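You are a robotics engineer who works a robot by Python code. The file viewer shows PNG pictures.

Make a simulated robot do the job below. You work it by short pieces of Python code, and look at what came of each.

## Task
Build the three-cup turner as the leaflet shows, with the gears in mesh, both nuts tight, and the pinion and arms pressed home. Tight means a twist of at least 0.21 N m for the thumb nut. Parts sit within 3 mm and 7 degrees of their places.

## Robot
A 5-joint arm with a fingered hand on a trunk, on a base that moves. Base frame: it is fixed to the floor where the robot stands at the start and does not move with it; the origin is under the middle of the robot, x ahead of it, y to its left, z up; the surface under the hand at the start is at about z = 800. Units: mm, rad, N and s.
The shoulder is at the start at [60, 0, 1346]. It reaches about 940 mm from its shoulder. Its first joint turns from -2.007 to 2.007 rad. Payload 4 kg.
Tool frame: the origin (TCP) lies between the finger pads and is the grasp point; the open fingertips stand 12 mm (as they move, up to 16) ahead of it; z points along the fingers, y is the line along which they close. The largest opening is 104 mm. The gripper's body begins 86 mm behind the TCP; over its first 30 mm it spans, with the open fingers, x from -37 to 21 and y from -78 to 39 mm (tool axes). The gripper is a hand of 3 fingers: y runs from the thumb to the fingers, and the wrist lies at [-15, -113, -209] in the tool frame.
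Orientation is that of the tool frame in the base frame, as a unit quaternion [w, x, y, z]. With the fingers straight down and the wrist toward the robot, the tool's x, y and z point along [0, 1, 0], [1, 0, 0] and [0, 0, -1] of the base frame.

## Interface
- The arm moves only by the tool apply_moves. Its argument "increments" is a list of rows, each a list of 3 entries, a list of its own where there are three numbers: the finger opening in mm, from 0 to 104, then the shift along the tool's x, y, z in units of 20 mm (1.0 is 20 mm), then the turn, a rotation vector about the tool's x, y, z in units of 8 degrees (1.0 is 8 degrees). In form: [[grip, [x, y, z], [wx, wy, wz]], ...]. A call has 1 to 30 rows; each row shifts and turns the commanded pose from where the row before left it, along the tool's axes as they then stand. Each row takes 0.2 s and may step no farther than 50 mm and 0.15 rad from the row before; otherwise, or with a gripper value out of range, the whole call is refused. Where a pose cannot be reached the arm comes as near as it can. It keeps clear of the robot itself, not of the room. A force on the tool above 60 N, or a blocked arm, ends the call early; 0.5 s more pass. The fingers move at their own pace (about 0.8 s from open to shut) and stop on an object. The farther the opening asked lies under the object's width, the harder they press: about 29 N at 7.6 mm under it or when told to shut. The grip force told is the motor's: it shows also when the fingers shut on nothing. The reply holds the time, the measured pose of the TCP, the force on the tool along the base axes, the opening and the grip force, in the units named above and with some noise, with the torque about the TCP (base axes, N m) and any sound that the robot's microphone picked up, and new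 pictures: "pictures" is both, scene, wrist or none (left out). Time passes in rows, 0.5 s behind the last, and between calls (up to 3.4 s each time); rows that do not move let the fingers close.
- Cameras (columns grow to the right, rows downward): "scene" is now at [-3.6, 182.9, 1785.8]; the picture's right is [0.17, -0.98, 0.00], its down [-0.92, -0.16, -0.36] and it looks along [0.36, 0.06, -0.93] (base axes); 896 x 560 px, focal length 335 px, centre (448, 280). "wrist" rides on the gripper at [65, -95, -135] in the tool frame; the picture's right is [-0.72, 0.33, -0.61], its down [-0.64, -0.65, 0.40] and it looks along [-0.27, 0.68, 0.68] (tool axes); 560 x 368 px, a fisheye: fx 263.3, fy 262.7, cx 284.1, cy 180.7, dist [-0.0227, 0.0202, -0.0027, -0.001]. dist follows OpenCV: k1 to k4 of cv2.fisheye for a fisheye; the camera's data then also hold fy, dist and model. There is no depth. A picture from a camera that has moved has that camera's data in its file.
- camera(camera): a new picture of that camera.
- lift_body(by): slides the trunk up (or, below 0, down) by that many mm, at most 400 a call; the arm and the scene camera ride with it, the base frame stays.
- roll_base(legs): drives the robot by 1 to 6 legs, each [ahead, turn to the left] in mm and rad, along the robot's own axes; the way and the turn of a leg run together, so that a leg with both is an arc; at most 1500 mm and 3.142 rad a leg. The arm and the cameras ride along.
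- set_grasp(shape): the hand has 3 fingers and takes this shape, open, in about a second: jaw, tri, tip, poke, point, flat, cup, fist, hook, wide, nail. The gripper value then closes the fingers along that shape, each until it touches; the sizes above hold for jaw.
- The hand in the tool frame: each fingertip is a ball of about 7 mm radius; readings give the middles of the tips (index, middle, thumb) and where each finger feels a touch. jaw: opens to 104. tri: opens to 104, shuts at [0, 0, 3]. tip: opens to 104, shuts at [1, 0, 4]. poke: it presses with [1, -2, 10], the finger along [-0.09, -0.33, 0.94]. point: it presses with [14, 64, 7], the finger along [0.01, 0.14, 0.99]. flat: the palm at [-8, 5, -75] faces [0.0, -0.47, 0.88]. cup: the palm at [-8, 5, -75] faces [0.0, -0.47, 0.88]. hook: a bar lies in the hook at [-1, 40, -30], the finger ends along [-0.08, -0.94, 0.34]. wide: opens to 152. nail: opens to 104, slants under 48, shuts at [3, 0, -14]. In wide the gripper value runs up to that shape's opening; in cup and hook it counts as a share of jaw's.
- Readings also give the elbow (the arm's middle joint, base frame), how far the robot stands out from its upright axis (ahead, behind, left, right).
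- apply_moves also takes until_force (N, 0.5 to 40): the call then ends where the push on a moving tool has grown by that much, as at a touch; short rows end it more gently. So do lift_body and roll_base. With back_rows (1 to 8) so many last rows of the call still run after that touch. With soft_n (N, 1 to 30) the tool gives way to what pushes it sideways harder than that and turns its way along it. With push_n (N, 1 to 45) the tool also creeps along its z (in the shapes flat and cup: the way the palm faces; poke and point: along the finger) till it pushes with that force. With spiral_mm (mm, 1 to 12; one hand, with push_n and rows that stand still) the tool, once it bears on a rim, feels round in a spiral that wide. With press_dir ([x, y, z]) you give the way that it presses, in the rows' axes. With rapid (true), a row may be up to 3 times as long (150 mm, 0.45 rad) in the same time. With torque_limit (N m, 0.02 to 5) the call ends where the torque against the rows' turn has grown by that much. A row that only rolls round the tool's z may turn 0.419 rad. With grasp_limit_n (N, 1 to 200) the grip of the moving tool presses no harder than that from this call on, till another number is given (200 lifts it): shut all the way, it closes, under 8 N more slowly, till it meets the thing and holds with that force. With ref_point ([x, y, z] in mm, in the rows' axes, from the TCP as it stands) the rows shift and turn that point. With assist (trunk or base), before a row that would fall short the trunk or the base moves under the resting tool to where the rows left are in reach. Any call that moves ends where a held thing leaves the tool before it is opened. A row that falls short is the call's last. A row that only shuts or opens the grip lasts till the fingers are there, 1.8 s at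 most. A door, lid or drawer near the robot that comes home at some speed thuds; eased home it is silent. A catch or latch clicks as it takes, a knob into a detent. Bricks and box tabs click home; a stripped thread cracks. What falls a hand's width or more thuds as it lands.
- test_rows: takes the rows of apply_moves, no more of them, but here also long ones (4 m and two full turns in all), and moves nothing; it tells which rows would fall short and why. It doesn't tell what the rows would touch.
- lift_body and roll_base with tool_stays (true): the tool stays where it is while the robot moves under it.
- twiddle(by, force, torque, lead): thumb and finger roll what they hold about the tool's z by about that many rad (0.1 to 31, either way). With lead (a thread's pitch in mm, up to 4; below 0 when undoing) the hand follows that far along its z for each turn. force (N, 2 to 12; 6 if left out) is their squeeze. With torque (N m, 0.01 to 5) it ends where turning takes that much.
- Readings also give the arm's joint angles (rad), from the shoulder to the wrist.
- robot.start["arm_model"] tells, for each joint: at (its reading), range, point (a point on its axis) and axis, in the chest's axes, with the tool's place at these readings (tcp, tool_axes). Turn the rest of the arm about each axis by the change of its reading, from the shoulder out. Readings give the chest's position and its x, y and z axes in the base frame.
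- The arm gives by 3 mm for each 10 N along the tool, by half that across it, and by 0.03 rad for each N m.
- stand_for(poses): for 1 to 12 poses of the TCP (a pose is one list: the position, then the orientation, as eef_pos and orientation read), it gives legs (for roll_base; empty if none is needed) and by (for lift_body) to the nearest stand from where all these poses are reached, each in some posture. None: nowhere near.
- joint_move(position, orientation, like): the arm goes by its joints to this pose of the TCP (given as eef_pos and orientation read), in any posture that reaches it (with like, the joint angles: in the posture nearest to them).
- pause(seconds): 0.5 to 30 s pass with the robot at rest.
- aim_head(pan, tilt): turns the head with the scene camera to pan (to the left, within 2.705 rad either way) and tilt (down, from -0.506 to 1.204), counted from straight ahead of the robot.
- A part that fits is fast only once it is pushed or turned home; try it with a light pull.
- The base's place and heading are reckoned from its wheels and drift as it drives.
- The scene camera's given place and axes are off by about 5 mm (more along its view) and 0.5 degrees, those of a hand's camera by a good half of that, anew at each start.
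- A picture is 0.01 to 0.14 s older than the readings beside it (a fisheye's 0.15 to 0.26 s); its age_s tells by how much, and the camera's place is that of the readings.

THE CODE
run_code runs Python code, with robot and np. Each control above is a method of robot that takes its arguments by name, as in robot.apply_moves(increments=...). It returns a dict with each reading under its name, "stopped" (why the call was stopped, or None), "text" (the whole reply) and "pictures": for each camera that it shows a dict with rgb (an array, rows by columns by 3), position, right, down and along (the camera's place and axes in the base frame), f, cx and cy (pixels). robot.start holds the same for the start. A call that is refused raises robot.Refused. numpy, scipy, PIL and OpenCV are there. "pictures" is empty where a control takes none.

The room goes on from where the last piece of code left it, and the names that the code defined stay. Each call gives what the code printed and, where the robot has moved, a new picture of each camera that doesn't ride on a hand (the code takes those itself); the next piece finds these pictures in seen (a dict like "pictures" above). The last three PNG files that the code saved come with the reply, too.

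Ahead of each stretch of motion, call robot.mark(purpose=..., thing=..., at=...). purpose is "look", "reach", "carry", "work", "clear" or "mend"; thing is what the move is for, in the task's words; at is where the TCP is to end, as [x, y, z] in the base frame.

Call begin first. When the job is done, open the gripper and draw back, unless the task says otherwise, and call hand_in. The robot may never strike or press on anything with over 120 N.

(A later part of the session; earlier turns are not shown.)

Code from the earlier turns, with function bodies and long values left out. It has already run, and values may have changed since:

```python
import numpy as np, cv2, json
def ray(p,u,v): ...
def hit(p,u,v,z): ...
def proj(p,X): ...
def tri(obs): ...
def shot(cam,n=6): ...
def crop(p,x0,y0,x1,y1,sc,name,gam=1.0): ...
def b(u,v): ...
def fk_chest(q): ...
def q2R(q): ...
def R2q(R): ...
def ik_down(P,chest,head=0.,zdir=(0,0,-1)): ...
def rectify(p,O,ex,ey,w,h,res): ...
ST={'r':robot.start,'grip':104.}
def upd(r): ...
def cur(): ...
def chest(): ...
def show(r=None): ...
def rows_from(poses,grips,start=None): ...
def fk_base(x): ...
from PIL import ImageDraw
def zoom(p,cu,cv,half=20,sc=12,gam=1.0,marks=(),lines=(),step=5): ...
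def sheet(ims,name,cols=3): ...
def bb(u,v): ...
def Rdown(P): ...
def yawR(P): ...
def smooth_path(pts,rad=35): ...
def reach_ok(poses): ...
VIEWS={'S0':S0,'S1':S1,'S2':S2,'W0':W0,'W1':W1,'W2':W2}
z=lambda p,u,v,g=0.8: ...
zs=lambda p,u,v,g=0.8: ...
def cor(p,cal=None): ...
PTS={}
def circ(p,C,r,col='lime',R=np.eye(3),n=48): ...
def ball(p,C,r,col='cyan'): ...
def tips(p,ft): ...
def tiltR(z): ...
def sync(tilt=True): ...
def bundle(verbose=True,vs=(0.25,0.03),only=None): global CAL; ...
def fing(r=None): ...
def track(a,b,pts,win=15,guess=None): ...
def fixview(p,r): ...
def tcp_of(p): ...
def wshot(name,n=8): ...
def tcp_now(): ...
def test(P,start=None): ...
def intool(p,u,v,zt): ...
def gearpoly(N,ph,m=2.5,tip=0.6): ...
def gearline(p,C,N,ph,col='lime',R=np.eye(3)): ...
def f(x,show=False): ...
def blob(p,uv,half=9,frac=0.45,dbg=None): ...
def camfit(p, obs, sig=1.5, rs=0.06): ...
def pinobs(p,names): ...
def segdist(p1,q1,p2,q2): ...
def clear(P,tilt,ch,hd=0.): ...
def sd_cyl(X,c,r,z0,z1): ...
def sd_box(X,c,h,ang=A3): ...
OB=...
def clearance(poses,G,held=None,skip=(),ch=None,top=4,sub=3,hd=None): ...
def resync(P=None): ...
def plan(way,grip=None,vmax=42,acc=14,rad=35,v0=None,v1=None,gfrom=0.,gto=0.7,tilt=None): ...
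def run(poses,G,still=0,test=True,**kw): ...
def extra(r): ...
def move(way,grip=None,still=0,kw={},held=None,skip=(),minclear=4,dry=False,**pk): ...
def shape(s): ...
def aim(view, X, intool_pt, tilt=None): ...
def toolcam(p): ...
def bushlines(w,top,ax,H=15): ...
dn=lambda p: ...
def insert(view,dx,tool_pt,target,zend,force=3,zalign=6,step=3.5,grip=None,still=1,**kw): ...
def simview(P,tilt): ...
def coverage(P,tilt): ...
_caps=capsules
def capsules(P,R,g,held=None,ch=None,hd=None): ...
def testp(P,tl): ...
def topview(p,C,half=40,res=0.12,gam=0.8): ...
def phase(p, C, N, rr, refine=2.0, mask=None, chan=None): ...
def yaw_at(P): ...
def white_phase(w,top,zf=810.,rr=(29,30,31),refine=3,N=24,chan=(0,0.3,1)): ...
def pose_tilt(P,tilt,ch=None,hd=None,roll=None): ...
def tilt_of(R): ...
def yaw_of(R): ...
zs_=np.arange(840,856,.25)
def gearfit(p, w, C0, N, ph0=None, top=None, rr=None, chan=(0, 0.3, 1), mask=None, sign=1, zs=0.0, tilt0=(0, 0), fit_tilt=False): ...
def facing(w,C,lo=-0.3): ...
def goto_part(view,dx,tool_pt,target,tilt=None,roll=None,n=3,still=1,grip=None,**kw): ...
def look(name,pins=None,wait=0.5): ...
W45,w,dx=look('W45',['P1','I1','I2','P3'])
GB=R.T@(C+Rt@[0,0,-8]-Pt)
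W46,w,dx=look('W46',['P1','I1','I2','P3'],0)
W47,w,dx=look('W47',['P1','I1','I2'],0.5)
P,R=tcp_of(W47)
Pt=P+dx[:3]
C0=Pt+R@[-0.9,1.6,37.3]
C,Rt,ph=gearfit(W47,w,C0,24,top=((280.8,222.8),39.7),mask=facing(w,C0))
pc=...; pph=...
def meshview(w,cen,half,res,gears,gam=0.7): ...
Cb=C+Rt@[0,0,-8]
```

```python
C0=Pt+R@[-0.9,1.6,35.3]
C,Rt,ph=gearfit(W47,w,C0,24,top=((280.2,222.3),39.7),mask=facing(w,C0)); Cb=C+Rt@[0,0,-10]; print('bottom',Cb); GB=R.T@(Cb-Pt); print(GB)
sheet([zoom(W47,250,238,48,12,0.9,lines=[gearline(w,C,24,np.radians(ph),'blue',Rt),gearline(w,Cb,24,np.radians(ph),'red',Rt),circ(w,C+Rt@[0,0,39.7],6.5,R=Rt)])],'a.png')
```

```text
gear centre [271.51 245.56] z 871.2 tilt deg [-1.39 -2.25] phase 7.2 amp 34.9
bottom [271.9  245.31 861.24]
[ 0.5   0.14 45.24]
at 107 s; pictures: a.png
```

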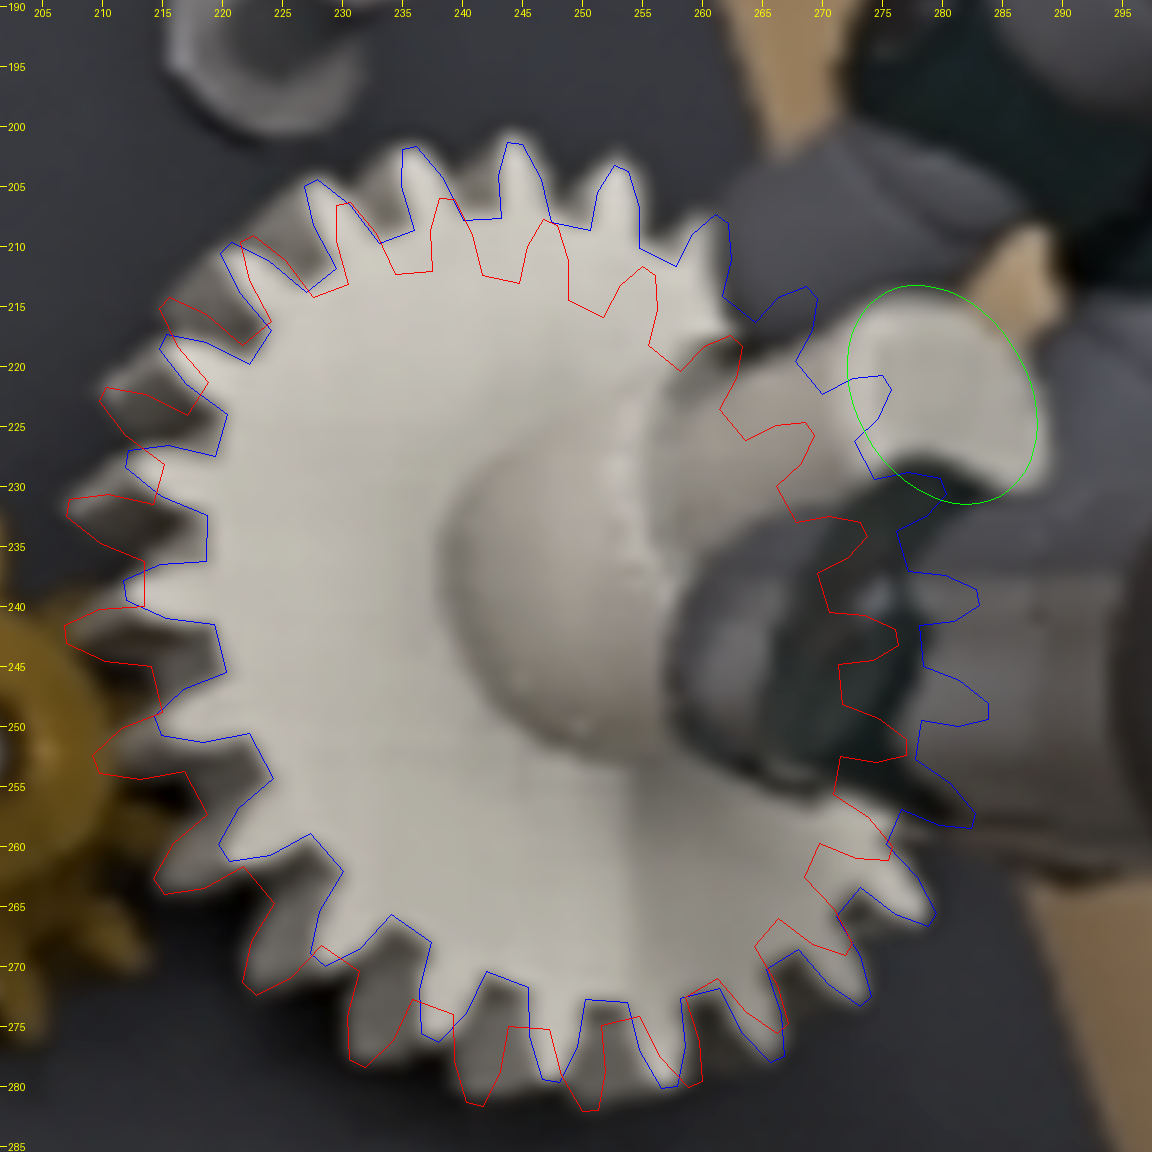

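```python
r=goto_part(W47,dx,GB,[274.1,244.8,862.6],roll=-1.7,n=2,still=3)
W48,w,dx=look('W48',['P1','I1','I2'],0)
P,R=tcp_of(W48); Pt=P+dx[:3]; C0=Pt+R@[0,0,35.3]
C,Rt,ph=gearfit(W48,w,C0,24,top=((280.2,222.3),39.7),mask=facing(w,C0)); Cb=C+Rt@[0,0,-10]; print('bottom',Cb); GB=R.T@(Cb-Pt); print(GB)
sheet([meshview(w,(243,244,860.3),22,0.055,[(pc,12,pph,'lime'),(Cb,24,ph,'red')])],'a.png')
```

```text
t 108.1 stop None | pos [272.6, 240.9, 907.4] z [0.04, 0.015, -0.999] yaw 47.8 | F [0.3, -0.3, -0.3] T [0.01, 0.03, -0.07] | open 1.5 gf 8.0 | chest [-0.3, 1.7, 1363.5]
P1 [216.49 136.05] 6.6; I1 [229.53 183.62] 7.6; I2 [262.27 300.39] 8.6; cam shift [ 0.39  1.43 -0.22  0.03 -0.   -0.02] res px [ 0.2 -0.2  0.   0.2 -0.2 -0. ]
gear centre [273.94 243.91] z 871.9 tilt deg [-2.71 -2.92] phase 8.5 amp 35.1
bottom [274.45 243.43 861.93]
[ 0.42 -0.03 45.28]
at 108 s; pictures: scene, a.png
```

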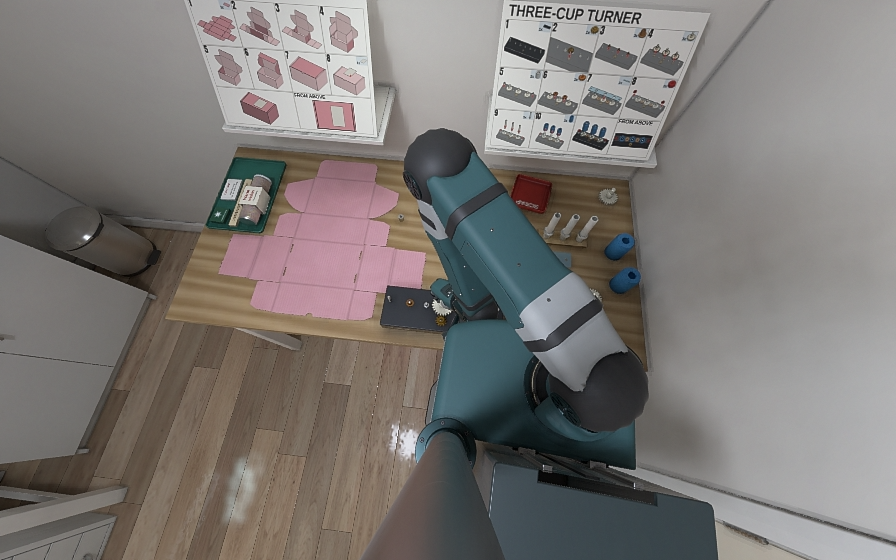

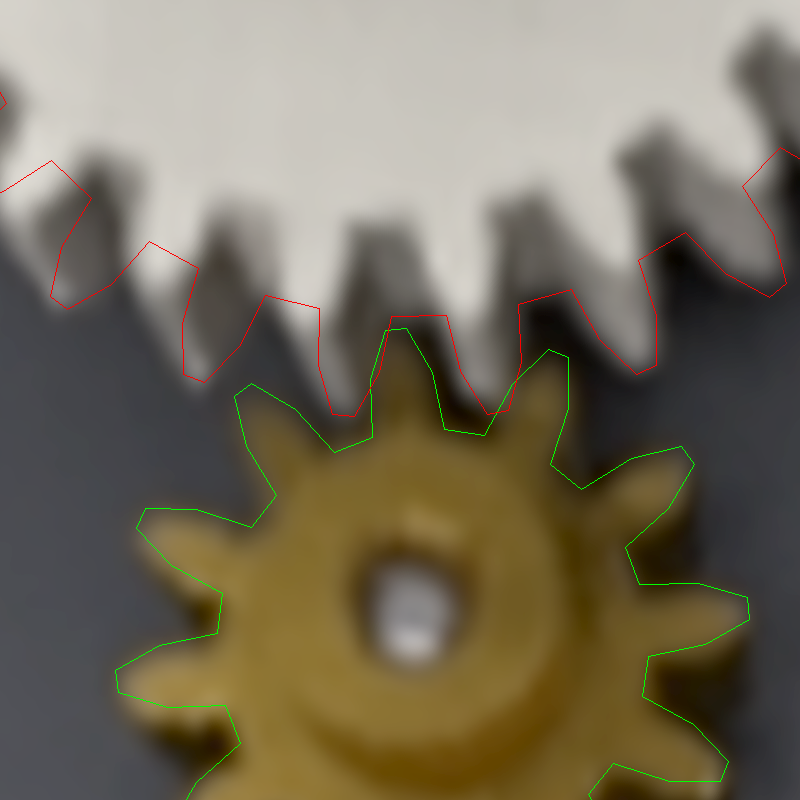

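```python
r=goto_part(W48,dx,GB,[274.1,244.7,862.2],n=1,still=1,grasp_limit_n=4)
Pc,Rc=ST['cmd']
r=run([(Pc-[0,0,k],Rc) for k in np.arange(1.5,15.1,1.5)],[0.]*10,still=1,until_force=5); fing()
W49,w,dx=look('W49',['P1','I1','I2'],0.5)
P,R=tcp_of(W49); Pt=P+dx[:3]; C0=Pt+R@[0,0,35.3]
C,Rt,ph=gearfit(W49,w,C0,24,top=((280.2,222.3),39.7),mask=facing(w,C0)); Cb=C+Rt@[0,0,-10]; print('bottom',Cb)
sheet([zoom(W49,240,235,60,11,0.9)],'a.png')
```

```text
t 109.0 stop None | pos [273.5, 243.7, 908.6] z [0.04, 0.015, -0.999] yaw 47.9 | F [-0.2, -0.2, -0.4] T [-0.02, -0.01, -0.04] | open 3.8 gf 3.9 | chest [-0.4, 1.7, 1363.5]
t 111.7 stop stopped in row 11: the force on the tool changed by as much as was asked; the commanded pose now lies on the row's line, as far along as the tool got | pos [273.2, 245.5, 894.7] z [0.04, 0.015, -0.999] yaw 47.9 | F [-0.9, -0.5, 0.8] T [-0.01, 0.0, 0.01] | open 3.4 gf 3.8 | chest [-0.4, 1.5, 1363.4]
   >> stopped in row 11: the force on the tool changed by as much as was asked; the commanded pose now lies on the row's line, as far along as the tool got
tips [[10.4, 10.1, 4.9], [-9.3, 6.5, 4.2], [0.5, -12.4, 2.8]] touch [[6.8, 6.4, 4.2], [-5.6, 3.6, 3.6], [0.7, -6.6, 4.0]] meanF None
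t 112.2 stop None | pos [273.1, 245.5, 894.5] z [0.04, 0.015, -0.999] yaw 47.9 | F [0.0, 0.8, 1.4] T [0.0, -0.01, 0.0] | open 4.6 gf 3.6 | chest [-0.4, 1.6, 1363.4]
P1 [223.85 130.47] 7.1; I1 [237.97 179.84] 8.2; I2 [272.94 301.3 ] 8.9; cam shift [-0.43 -0.99  0.31  0.02  0.   -0.04] res px [ 0.2 -0.   0.1 -0.1 -0.3  0.1]
gear centre [274.22 245.6 ] z 859.5 tilt deg [-2.96 -3.93] phase 8.2 amp 36.6
bottom [274.9  245.08 849.55]
at 112 s; pictures: scene, a.png
```

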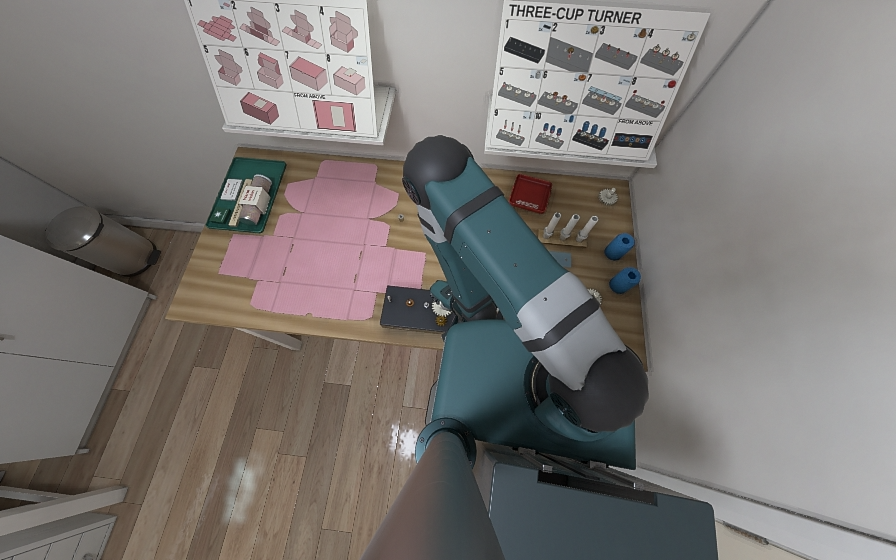

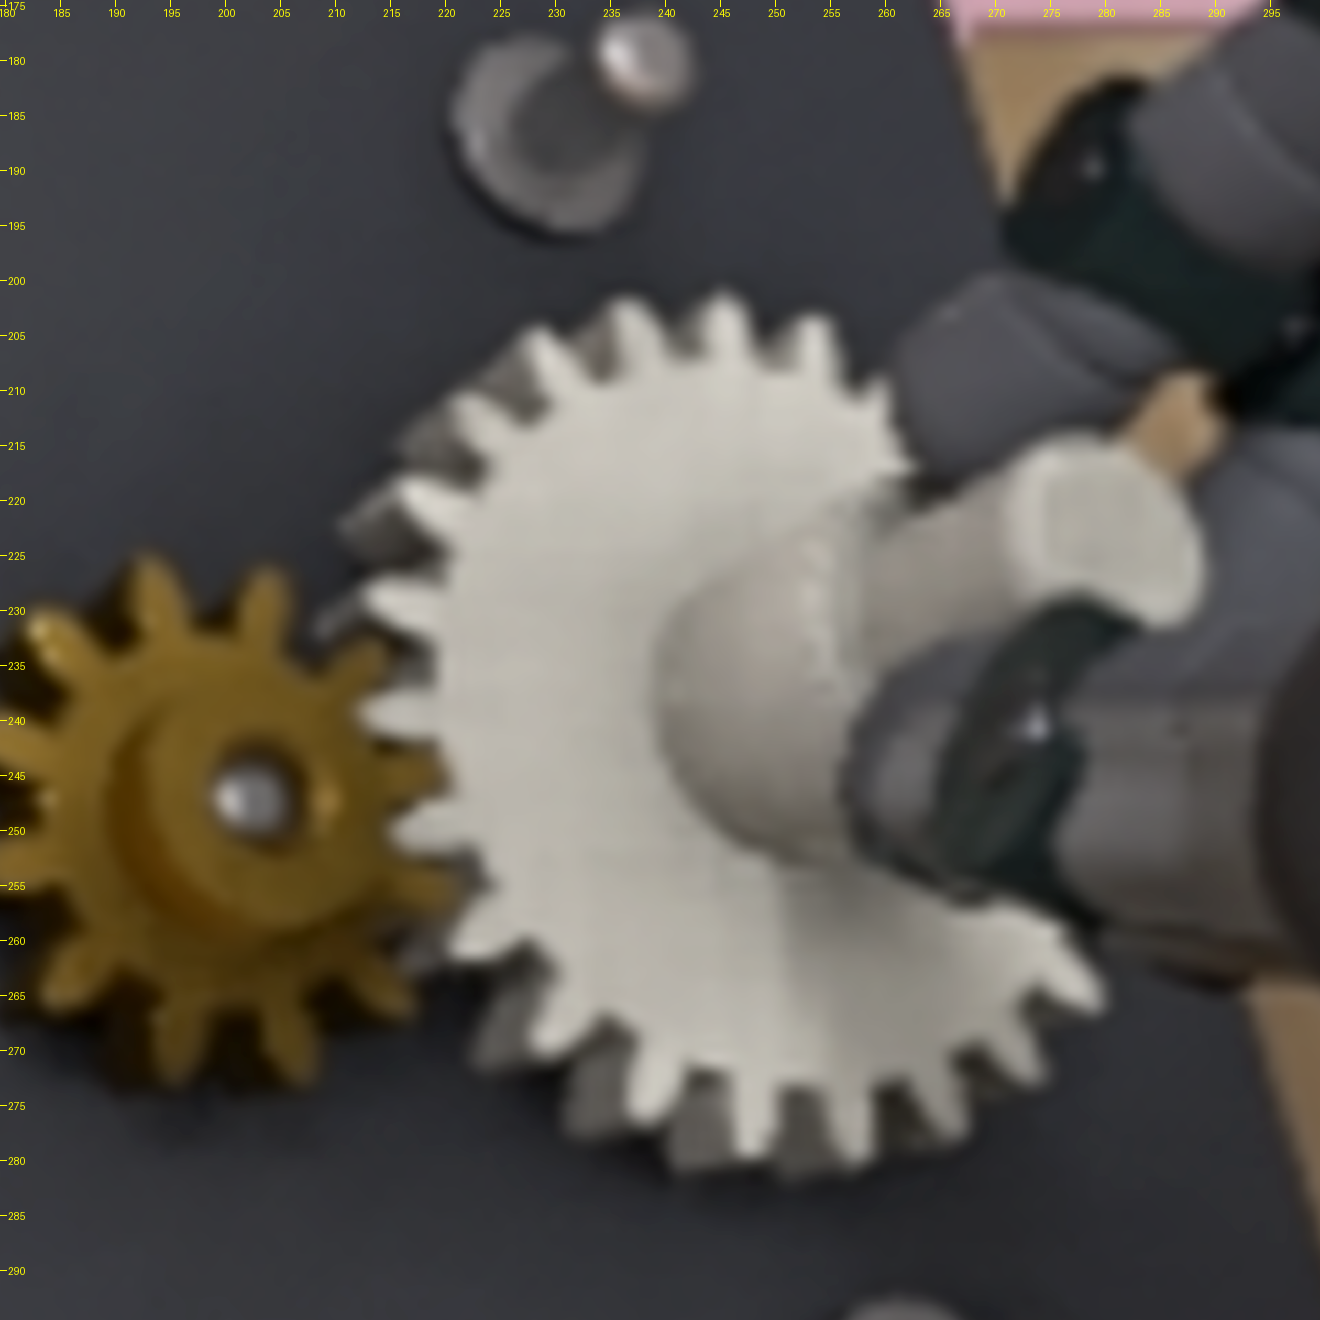

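```python
robot.mark(purpose='clear',thing='big gear',at=[274,245,918])
r=run([ST['cmd']],[26.])
ST['roll']=0.
OB['g2']=('c',(274,245),10,846,898); OB['g2d']=('c',(274,245),33,846,860)
robot.mark(purpose='reach',thing='big gear',at=[391.5,-204,844])
r=move([(274,245,920,2),(335,130,920,0),(388,-20,920,0),(391,-202,878,0)],grip=32,still=3,skip=('g2',),rad=30,minclear=8); fing()
W50=wshot('W50'); S7=VIEWS['S7']=shot('scene',8)
sheet([zoom(W50,245,245,55,10,0.8)],'a.png')
```

```text
t 113.4 stop None | pos [273.1, 245.5, 894.3] z [0.04, 0.015, -0.999] yaw 47.9 | F [0.0, 0.1, -0.6] T [-0.01, -0.03, 0.0] | open 28.7 gf 0.2 | chest [-0.4, 1.7, 1363.5]
clear: [('foam1', (17, 'idx', [386.0, -24.0, 918.0])), ('w3', (20, 'mid', [391.0, -198.0, 879.0])), ('pinion', (23, 'thumb', [273.0, 245.0, 898.0])), ('pins', (24, 'thumb', [273.0, 245.0, 898.0]))]
t 117.1 stop None | pos [392.3, -203.5, 877.2] z [0.003, -0.001, -1.0] yaw -33.8 | F [1.0, 0.4, -0.3] T [0.01, 0.0, 0.01] | open 32.3 gf 0.1 | chest [-0.3, 1.3, 1363.5]
tips [[8.2, 22.8, 3.6], [-9.1, 23.3, 4.5], [-0.5, -22.5, 2.9]] touch None meanF [-0.26, -0.29, -0.29]
at 117 s; pictures: scene, a.png
```

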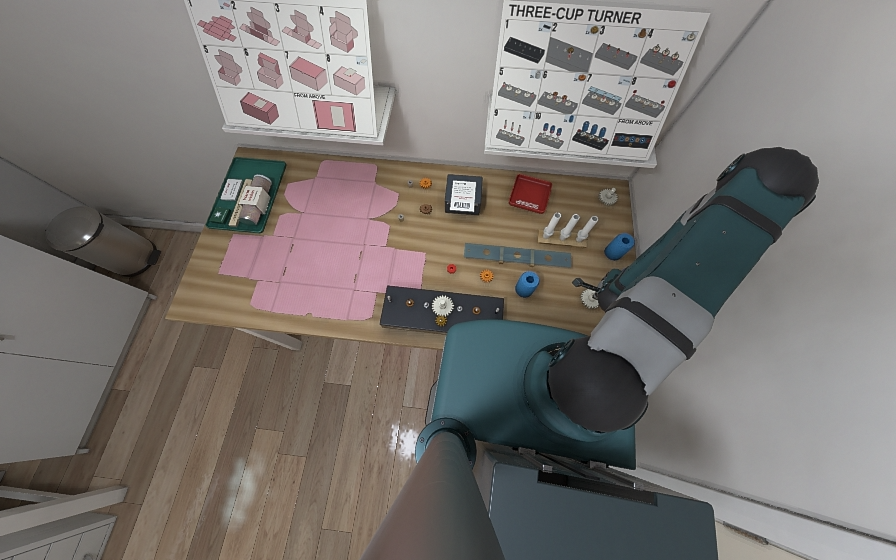

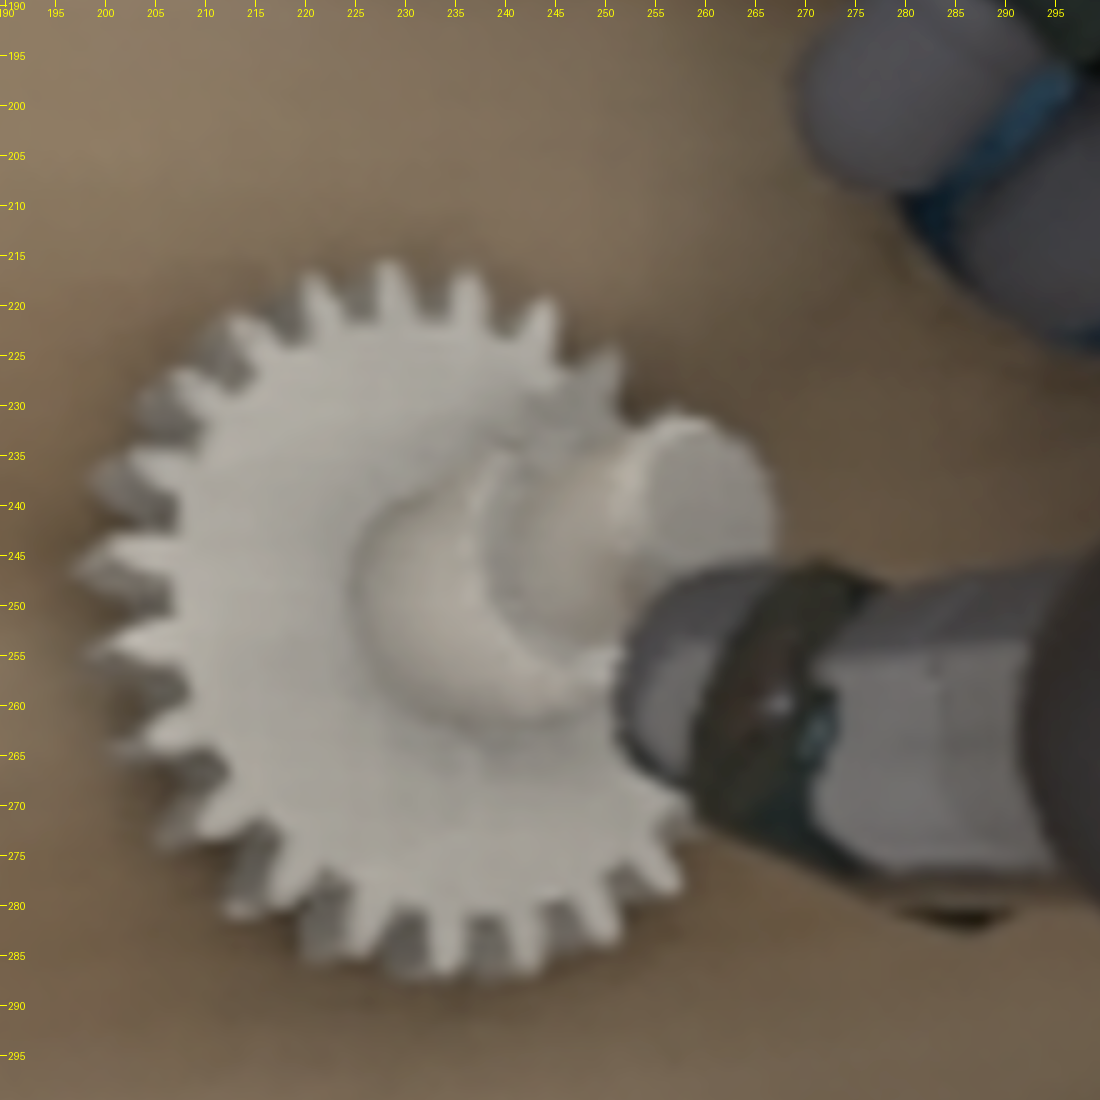

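```python
w=cor(W50); C0=hit(w,259.7,240,848); C0[2]=810
C,_,ph=gearfit(W50,w,C0,24,mask=facing(w,C0,-0.5))
H=min(zs_,key=lambda z_:np.linalg.norm(hit(w,259.7,240,z_)[:2]-C[:2])); print('top',H,hit(w,259.7,240,H))
T=aim(W50,[C[0],C[1],841.],(0.3,0.3,3.6)); print(T)
r=move([(T[0],T[1],T[2]+18),T],grip=23,vmax=14,acc=7,still=3,skip=('w3',),rad=10); fing()
W51=wshot('W51'); w=cor(W51); C,_,ph=gearfit(W51,w,C,24,mask=facing(w,C0,-0.3)); print(W51['R'].T@(C-W51['P']))
sheet([zoom(W51,262,230,42,10,0.8,marks=[proj(w,[C[0],C[1],H])])],'a.png')
```

```text
gear centre [ 390.62 -206.34] z 810.0 tilt deg [0. 0.] phase 7.4 amp 22.4
top 849.75 [ 391.16 -206.23  849.75]
[ 388.87 -204.96  845.48]
clear: [('foam3', (37, 'mid', [389.0, -205.0, 856.0])), ('plate', (98, 'idx', [389.0, -205.0, 846.0])), ('foam1', (104, 'cam', [389.0, -205.0, 845.0])), ('wallR', (118, 'palm', [389.0, -205.0, 845.0]))]
t 118.8 stop None | pos [388.7, -206.5, 845.8] z [0.0, 0.0, -1.0] yaw -34.3 | F [-0.1, 0.4, -0.2] T [0.0, 0.0, 0.01] | open 23.9 gf 0.0 | chest [-0.4, 1.4, 1363.5]
tips [[8.3, 19.0, 4.2], [-9.0, 19.4, 4.0], [0.5, -18.7, 3.6]] touch None meanF [0.19, -0.24, -0.05]
gear centre [ 390.95 -205.38] z 810.0 tilt deg [0. 0.] phase 7.9 amp 19.5
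[ 2.02  1.22 35.81]
at 119 s; pictures: scene, a.png
```

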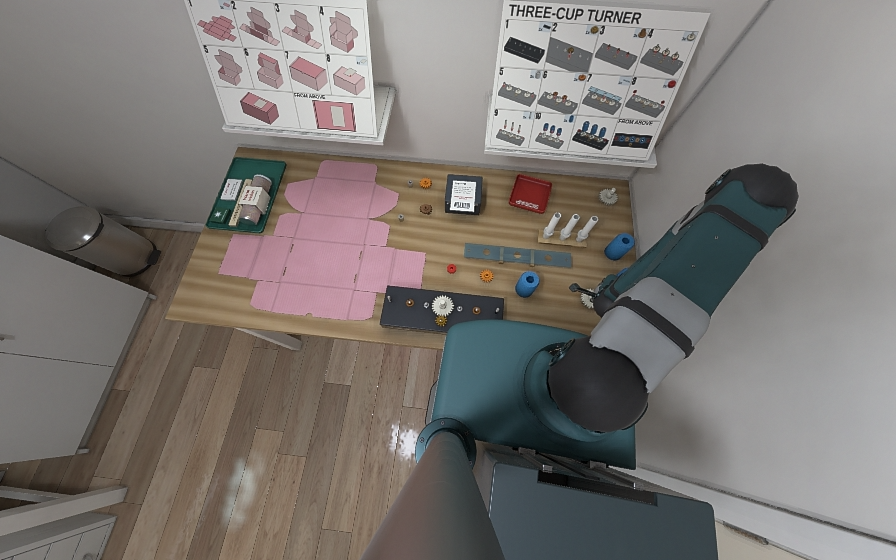

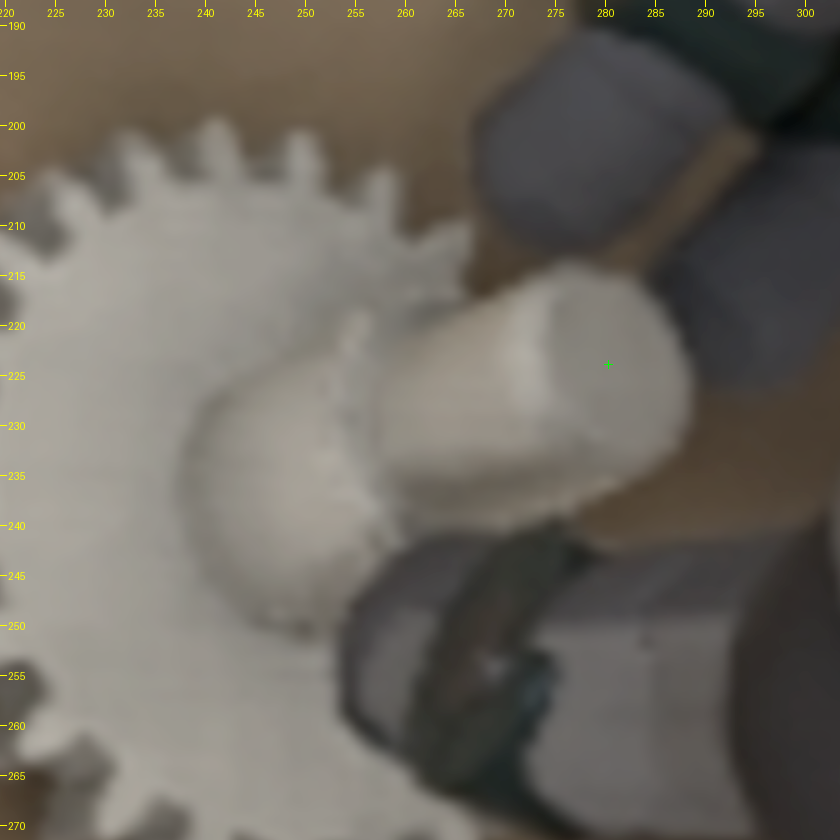

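```python
def capsules(P,R,g,held=None,ch=None,hd=None):
    C=_caps(P,R,g,None,ch,hd); el=C[0][2]; C.append(('elbow',el,el,57))
    for h_ in ([] if not held else (held if isinstance(held,list) else [held])): C.append(('held',P+R@np.array(h_[0],float),P+R@np.array(h_[1],float),h_[2]))
    return C
def disc(rad,zc,th,n=6): return [((rad*np.cos(a),rad*np.sin(a),zc),(-rad*np.cos(a),-rad*np.sin(a),zc),th) for a in np.arange(n)*np.pi/n]
HW=disc(28,40.5,5)
T=aim(W51,[C[0],C[1],W51['P'][2]-3.6],(0.3,0.5,3.6)); R=pose_tilt(T,0)
r=run([(T,R),(T,R)],[23.,0.],still=1,grasp_limit_n=5); fing()
assert r['gripper_force']>2.5
del OB['w3']; robot.mark(purpose='carry',thing='big gear',at=[279,144.6,894])
r=move([(T[0],T[1]+2,885),(400,-90,950),(390,50,950),(330,135,935),(279.5,144.6,919)],held=HW,still=3,rad=40,vmax=38,acc=11,minclear=6); fing()
W52,w,dx=look('W52',['P1','I1','I2'],0)
crop(W52,60,0,400,368,4,'a.png',0.8)
```

```text
t 120.3 stop None | pos [391.1, -204.8, 844.4] z [0.0, 0.0, -1.0] yaw -33.9 | F [-0.6, 0.5, 0.6] T [0.01, 0.06, -0.03] | open 6.9 gf 3.5 | chest [-0.4, 1.4, 1363.5]
tips [[9.3, 10.3, 4.3], [-9.5, 10.1, 4.2], [0.0, -12.8, 2.8]] touch [[5.9, 5.1, 3.3], [-4.0, 5.5, 4.3], [1.0, -7.2, 3.1]] meanF [0.2, -0.23, 0.18]
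clear: [('pins', (10, 'held', [280.0, 145.0, 919.0])), ('foam1', (12, 'held', [379.0, 59.0, 947.0])), ('SR', (22, 'held', [284.0, 144.0, 921.0])), ('base', (26, 'held', [280.0, 145.0, 919.0]))]
t 124.8 stop None | pos [280.8, 142.5, 918.0] z [0.003, 0.001, -1.0] yaw 29.6 | F [0.3, 0.1, -0.2] T [0.02, -0.02, -0.03] | open 7.6 gf 4.8 | chest [-0.3, 1.6, 1363.5]
tips [[9.3, 10.3, 4.3], [-8.8, 9.5, 4.7], [0.0, -12.8, 2.8]] touch [[6.0, 5.8, 4.4], [-3.5, 5.4, 2.6], [0.7, -7.5, 3.4]] meanF [-0.07, 0.08, -0.6]
P1 [148.1   65.84] 6.2; I1 [164.54  99.7 ] 7.0; I2 [208.91 192.05] 8.2; cam shift [-1.57  0.52  1.24  0.03  0.   -0.02] res px [ 0.4 -0.1 -0.3 -0.1 -0.1  0.2]
at 125 s; pictures: scene, a.png
```

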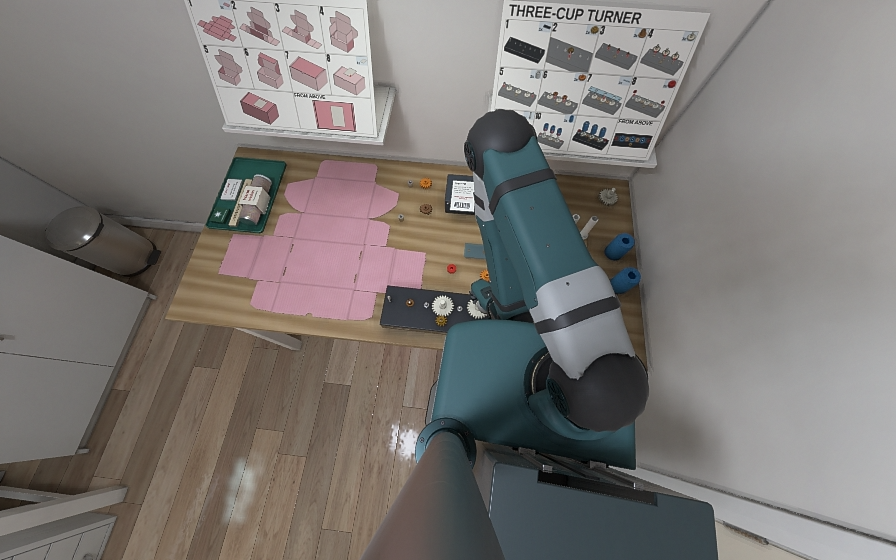

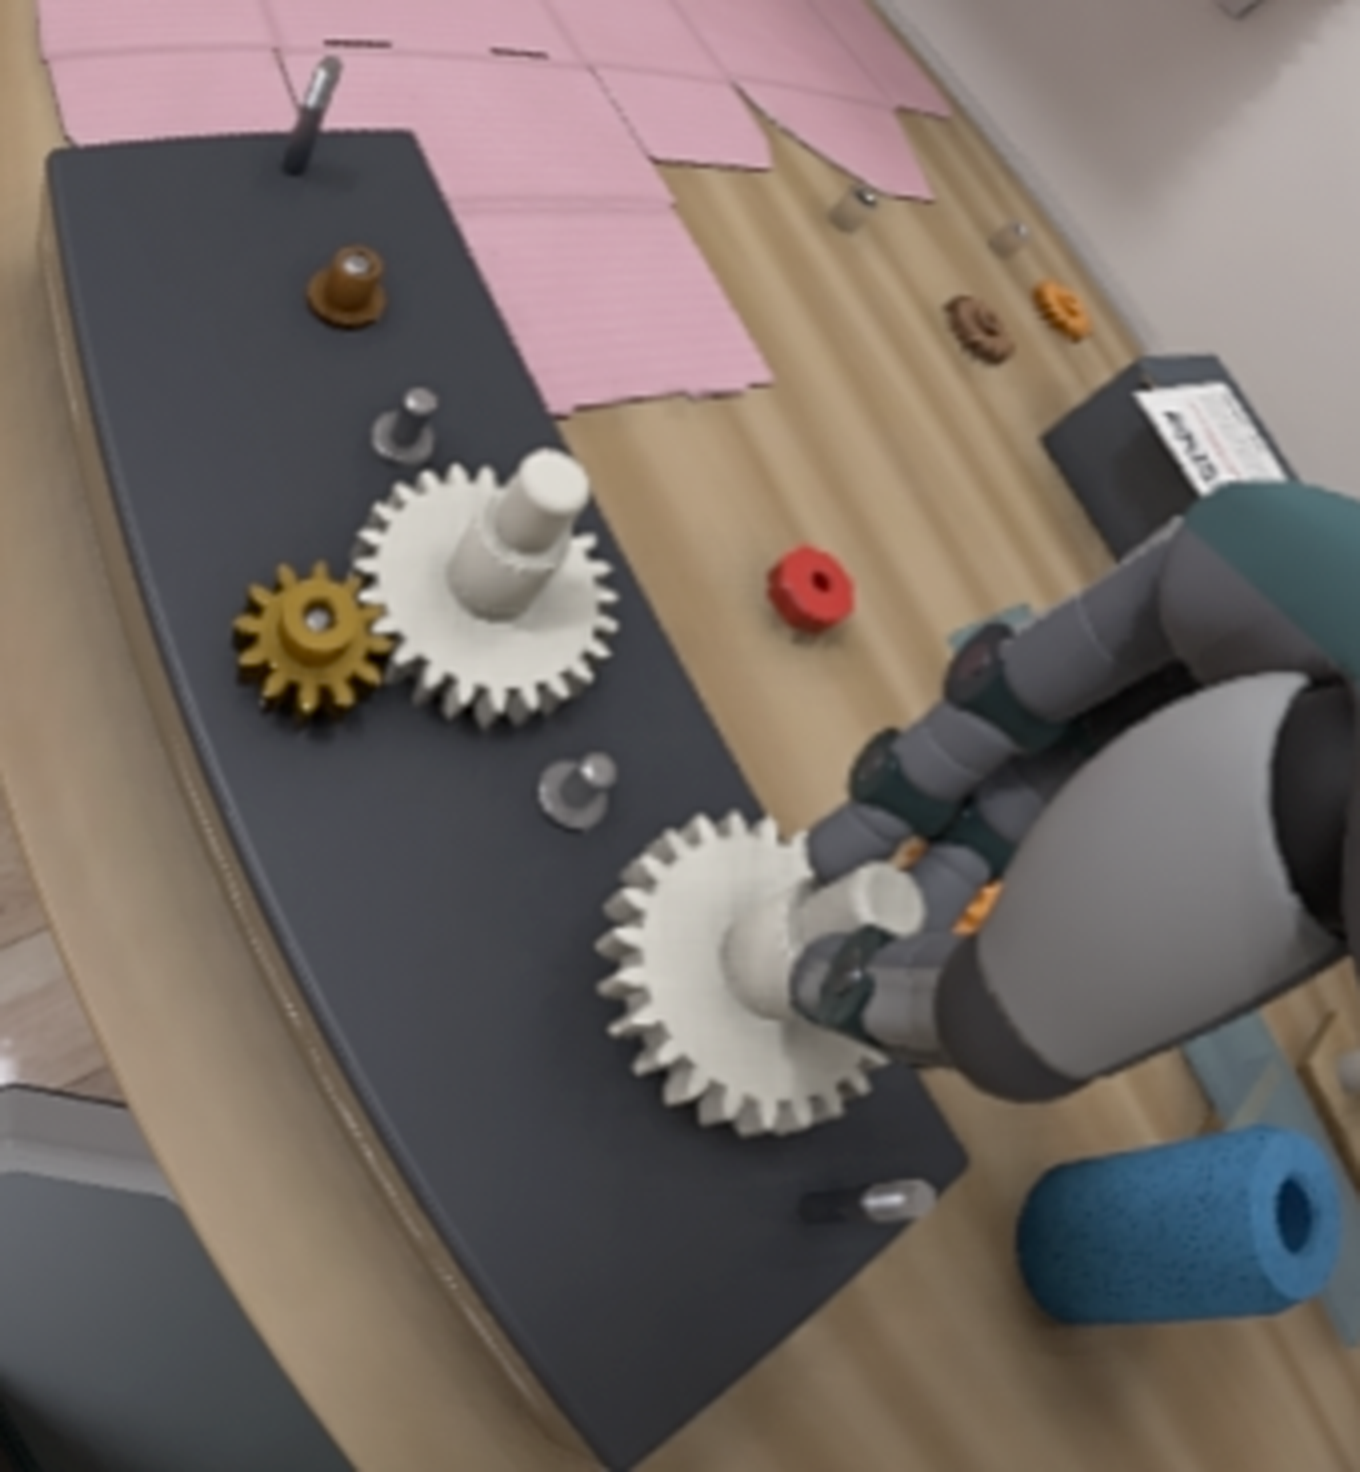

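```python
PTS['SR']=np.array([282.4,85.4,884.7])
w,dx=camfit(W52,pinobs(W52,['P1','I1','I2']),sig=1.2); print('SR pred',proj(w,PTS['SR']))
P,R=tcp_of(W52); Pt=P+dx[:3]
G2,_,ph2=gearfit(W52,w,np.array([274,244.9,859.3]),24,mask=facing(w,[274,245],-0.6))
pc,_,pph=gearfit(W52,w,np.array([229.5,242.6,859.3]),12,rr=(14.5,15.5,16.3),chan=(1,0,-1),mask=lambda a:np.cos(np.radians(a))<0.6)
C0=Pt+R@[0,0,35.0]
C,Rt,ph=gearfit(W52,w,C0,24,top=((282.3,224.8),39.8),mask=facing(w,C0)); Cb=C+Rt@[0,0,-10]; print('bottom',Cb); GB=R.T@(Cb-Pt); print(GB)
sheet([zoom(W52,252,250,55,10,0.9,marks=[proj(w,PTS['SR'])],lines=[gearline(w,C,24,np.radians(ph),'blue',Rt),gearline(w,Cb,24,np.radians(ph),'red',Rt),circ(w,C+Rt@[0,0,39.8],6.5,R=Rt)])],'a.png')
```

```text
P1 [148.1   65.84] 6.2; I1 [164.54  99.7 ] 7.0; I2 [208.91 192.05] 8.2; cam shift [-1.49  0.54  1.14  0.03  0.01 -0.02] res px [ 0.4 -0.1 -0.3 -0.1 -0.1  0.2]
SR pred [288.54 300.35]
gear centre [274.14 245.93] z 859.3 tilt deg [0. 0.] phase 10.4 amp 43.1
gear centre [229.38 242.56] z 859.3 tilt deg [0. 0.] phase 6.8 amp 14.8
gear centre [279.47 142.99] z 884.1 tilt deg [-1.91  0.15] phase 10.5 amp 30.0
bottom [279.45 142.66 874.13]
[-0.43 -0.02 44.99]
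at 125 s; pictures: a.png
```

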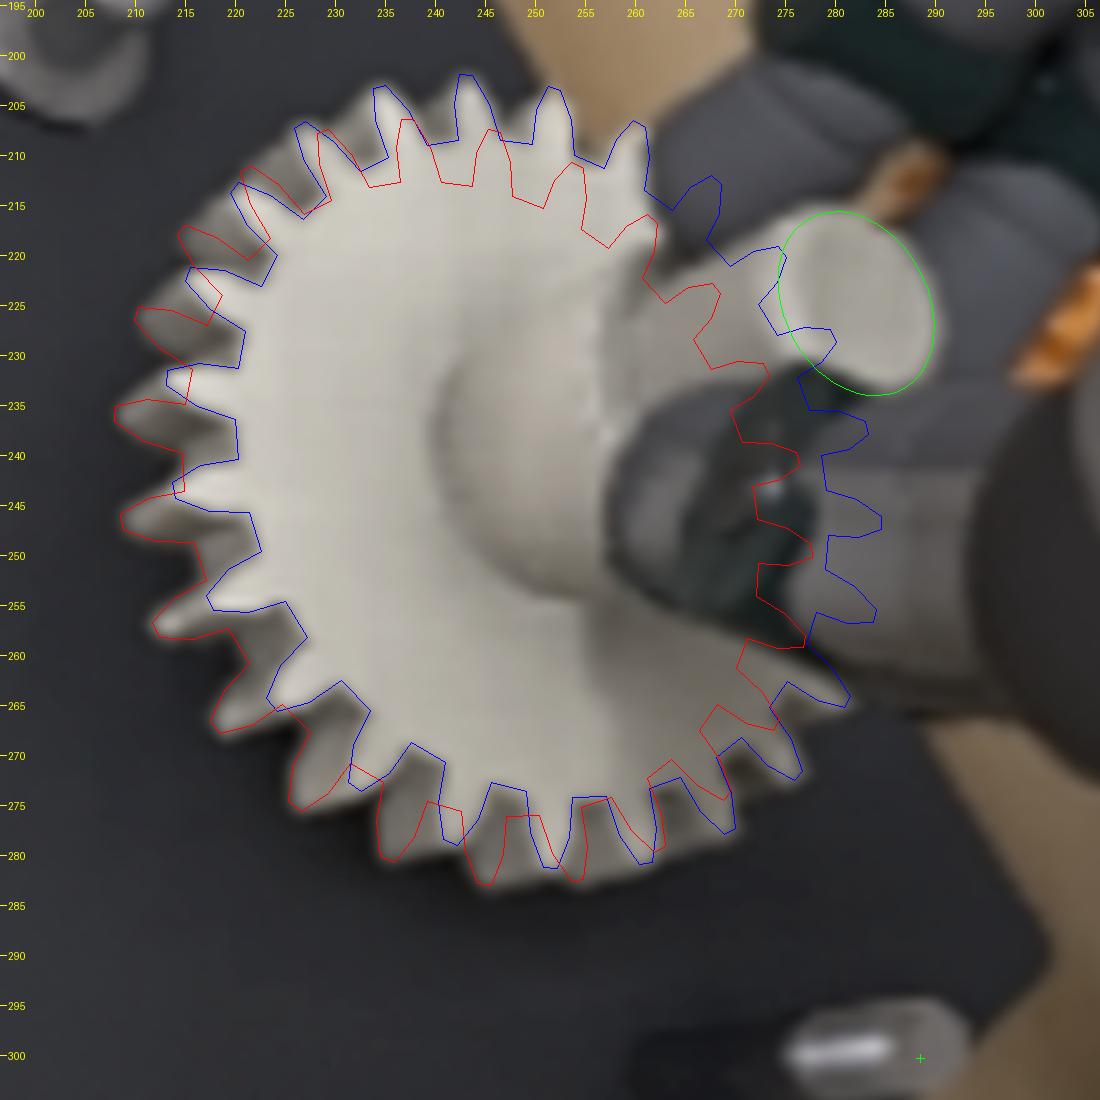

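```python
r=goto_part(W52,dx,GB,[279.2,144.6,864.5],n=3,still=0,grasp_limit_n=4)
Pc,Rc=ST['cmd']
r=run([(Pc-[0,0,k],Rc) for k in np.arange(2,17.1,1.875)],[0.]*9,still=1,until_force=3.5); fing()
W53,w,dx=look('W53',['P1','I1','I2'],0.5)
P,R=tcp_of(W53); Pt=P+dx[:3]; C0=Pt+R@[0,0,35.0]
C,Rt,ph=gearfit(W53,w,C0,24,top=((282.3,224.8),39.8),mask=facing(w,C0)); Cb=C+Rt@[0,0,-10]; print('bottom',Cb)
G2,_,ph2=gearfit(W53,w,np.array([274,244.9,859.3]),24,mask=facing(w,[274,245],-0.6))
sheet([zoom(W53,245,225,65,10,0.9)],'a.png')
```

```text
t 125.8 stop None | pos [280.0, 144.1, 909.0] z [0.003, 0.001, -1.0] yaw 30.1 | F [-0.2, -0.4, -0.4] T [-0.03, -0.01, -0.01] | open 6.7 gf 4.0 | chest [-0.3, 1.6, 1363.5]
t 128.3 stop stopped in row 10: the force on the tool changed by as much as was asked; the commanded pose now lies on the row's line, as far along as the tool got | pos [278.9, 143.6, 893.4] z [0.003, 0.001, -1.0] yaw 30.1 | F [0.0, -0.2, 2.2] T [-0.01, 0.0, -0.04] | open 6.1 gf 4.2 | chest [-0.4, 1.5, 1363.4]
   >> stopped in row 10: the force on the tool changed by as much as was asked; the commanded pose now lies on the row's line, as far along as the tool got
tips [[9.3, 8.7, 3.1], [-8.8, 9.5, 4.7], [-0.5, -13.5, 2.7]] touch [[6.7, 4.5, 4.6], [-4.1, 5.4, 3.6], [0.7, -7.3, 2.9]] meanF None
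t 128.9 stop None | pos [278.9, 143.7, 893.6] z [0.003, 0.001, -1.0] yaw 30.1 | F [0.4, -0.5, 0.6] T [0.01, 0.01, -0.02] | open 6.0 gf 4.2 | chest [-0.4, 1.6, 1363.5]
P1 [158.12  49.36] 6.5; I1 [175.31  83.61] 7.2; I2 [223.7  181.71] 8.8; cam shift [-0.47  0.75  0.7   0.02  0.   -0.02] res px [ 0.2  0.  -0.  -0.1 -0.1  0.1]
gear centre [278.78 144.86] z 859.3 tilt deg [-1.38  0.07] phase 9.7 amp 35.0
bottom [278.77 144.62 849.31]
gear centre [274.08 245.8 ] z 859.3 tilt deg [0. 0.] phase 10.4 amp 44.8
at 129 s; pictures: scene, a.png
```

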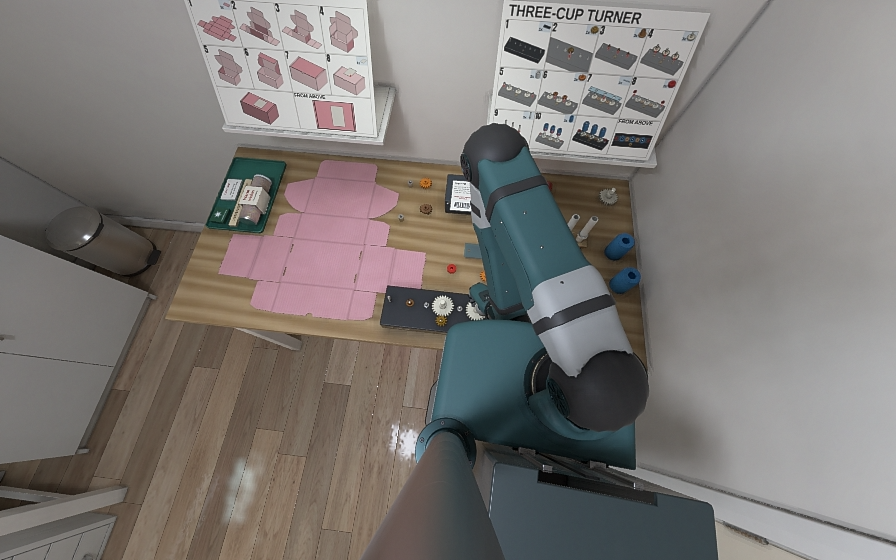

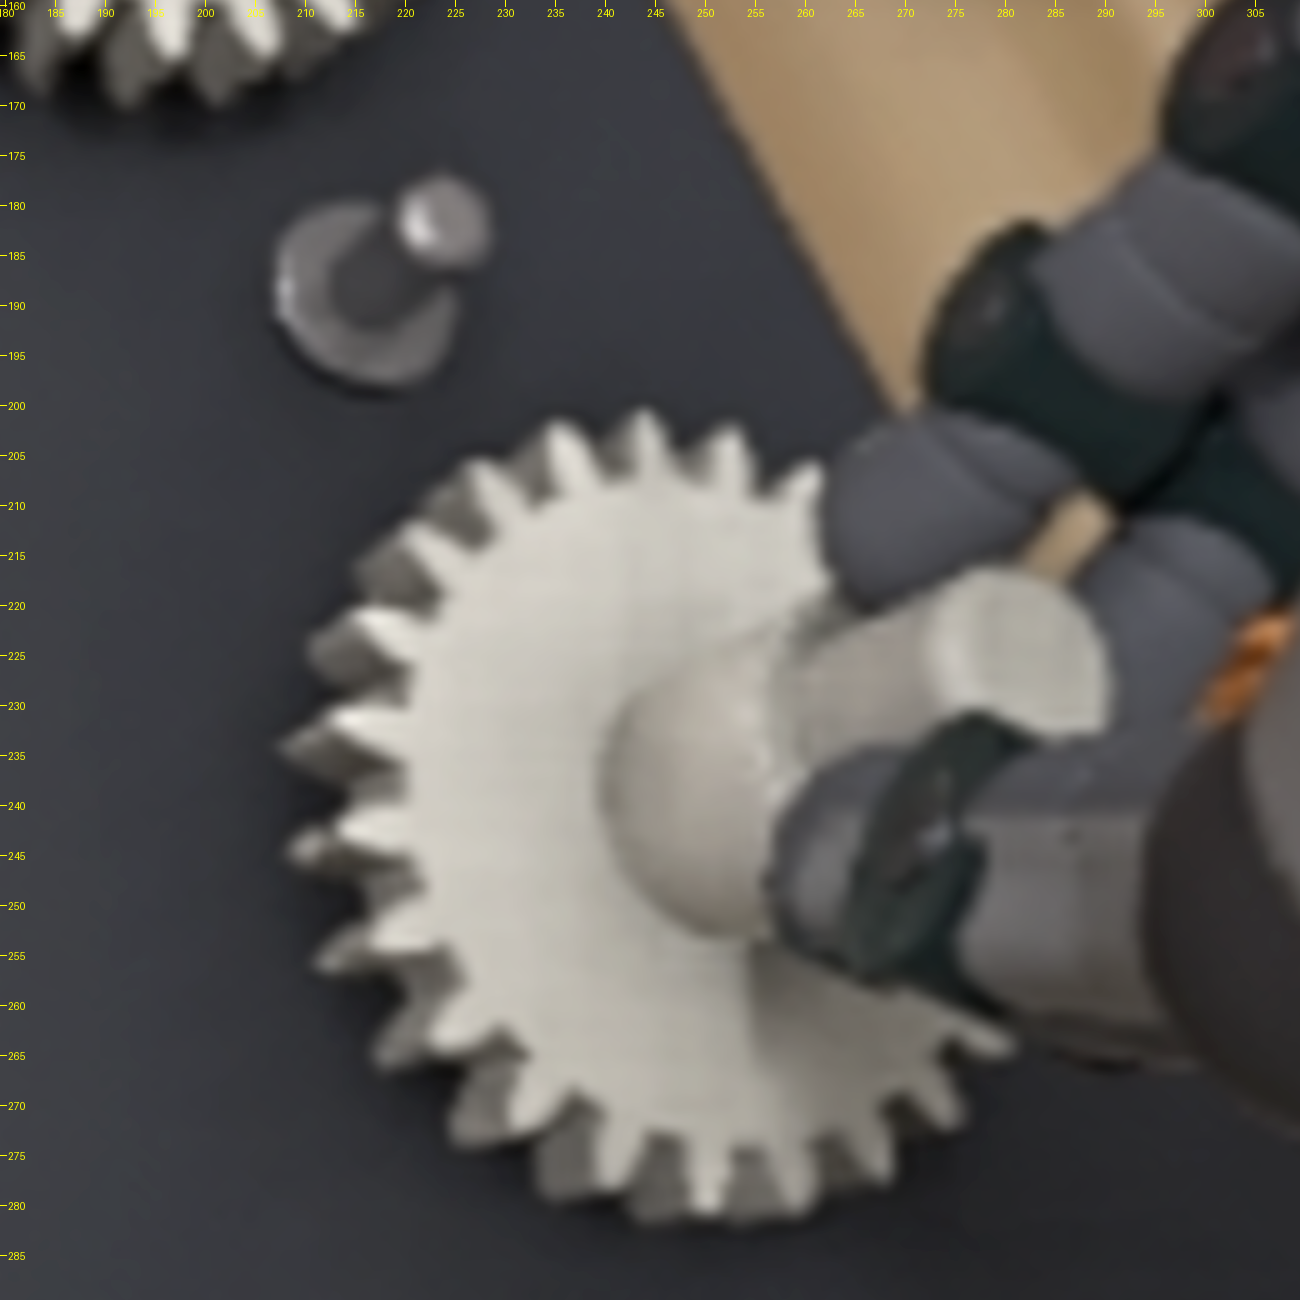

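```python
robot.mark(purpose='clear',thing='big gear',at=[279,145,920])
r=run([ST['cmd']],[26.])
OB['g3']=('c',(279,144.6),10,846,900); OB['g3d']=('c',(279,144.6),33,846,860); OB['g2']=('c',(274,245),10,846,900); OB['w2']=('c',(784,-259),9,800,850)
for tl in(15,17,19):
    print(tl,clear((784,-259,846),tl,(0,1,1298)),clear((784,-259,872),tl,(0,1,1298)))
robot.mark(purpose='reach',thing='big gear',at=[784,-259,846])
r=move([(279,144.6,920,0),(380,125,935,2),(640,40,940,8)],grip=32,skip=('g3',),rad=25,minclear=8)
r=upd(robot.lift_body(by=-65)); show(); extra(r); ST['cmd']=(ST['cmd'][0]+[0,0,r['chest position'][2]-1363.5],ST['cmd'][1])
move([(715,-30,872,11),(765,-150,872,16),(782,-256,872,18)],dry=True)
```

```text
t 130.4 stop None | pos [279.0, 143.7, 893.3] z [0.003, 0.001, -1.0] yaw 30.1 | F [-0.6, 0.3, -0.1] T [-0.01, 0.0, 0.0] | open 23.5 gf 0.1 | chest [-0.4, 1.6, 1363.5]
15 (np.True_, 37, 48, [626.0, -215.0, 1019.0], np.float64(0.82)) (np.True_, 19, 67, [626.0, -215.0, 1045.0], np.float64(0.91))
17 (np.True_, 45, 40, [620.0, -213.0, 1013.0], np.float64(0.84)) (np.True_, 27, 60, [620.0, -213.0, 1039.0], np.float64(0.94))
19 (np.True_, 52, 33, [615.0, -211.0, 1007.0], np.float64(0.87)) (np.True_, 35, 53, [615.0, -211.0, 1033.0], np.float64(0.96))
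clear: [('pins', (24, 'idx', [279.0, 144.0, 896.0])), ('g3d', (25, 'thumb', [279.0, 144.0, 896.0])), ('shelf', (32, 'palm', [640.0, 40.0, 940.0])), ('base', (38, 'thumb', [279.0, 144.0, 896.0]))]
t 133.3 stop None | pos [639.1, 43.0, 941.4] z [0.137, 0.007, -0.991] yaw 2.7 | F [0.1, -0.2, -0.2] T [0.0, 0.01, 0.02] | open 29.4 gf 0.1 | chest [-0.2, 1.5, 1363.5]
t 134.7 stop None | pos [640.3, 43.1, 876.9] z [0.138, 0.009, -0.99] yaw 2.7 | F [0.5, -0.3, 0.1] T [-0.03, 0.02, -0.06] | open 29.4 gf 0.1 | chest [0.1, -0.1, 1298.6]
clear: [('w2', (11, 'thumb', [782.0, -256.0, 872.0])), ('arm1', (21, 'roll', [700.0, -19.0, 873.0])), ('arm2', (29, 'roll', [740.0, -90.0, 872.0])), ('shelf', (31, 'fore', [782.0, -254.0, 872.0]))]
11 rows; every row is in reach
at 135 s; pictures: scene
```

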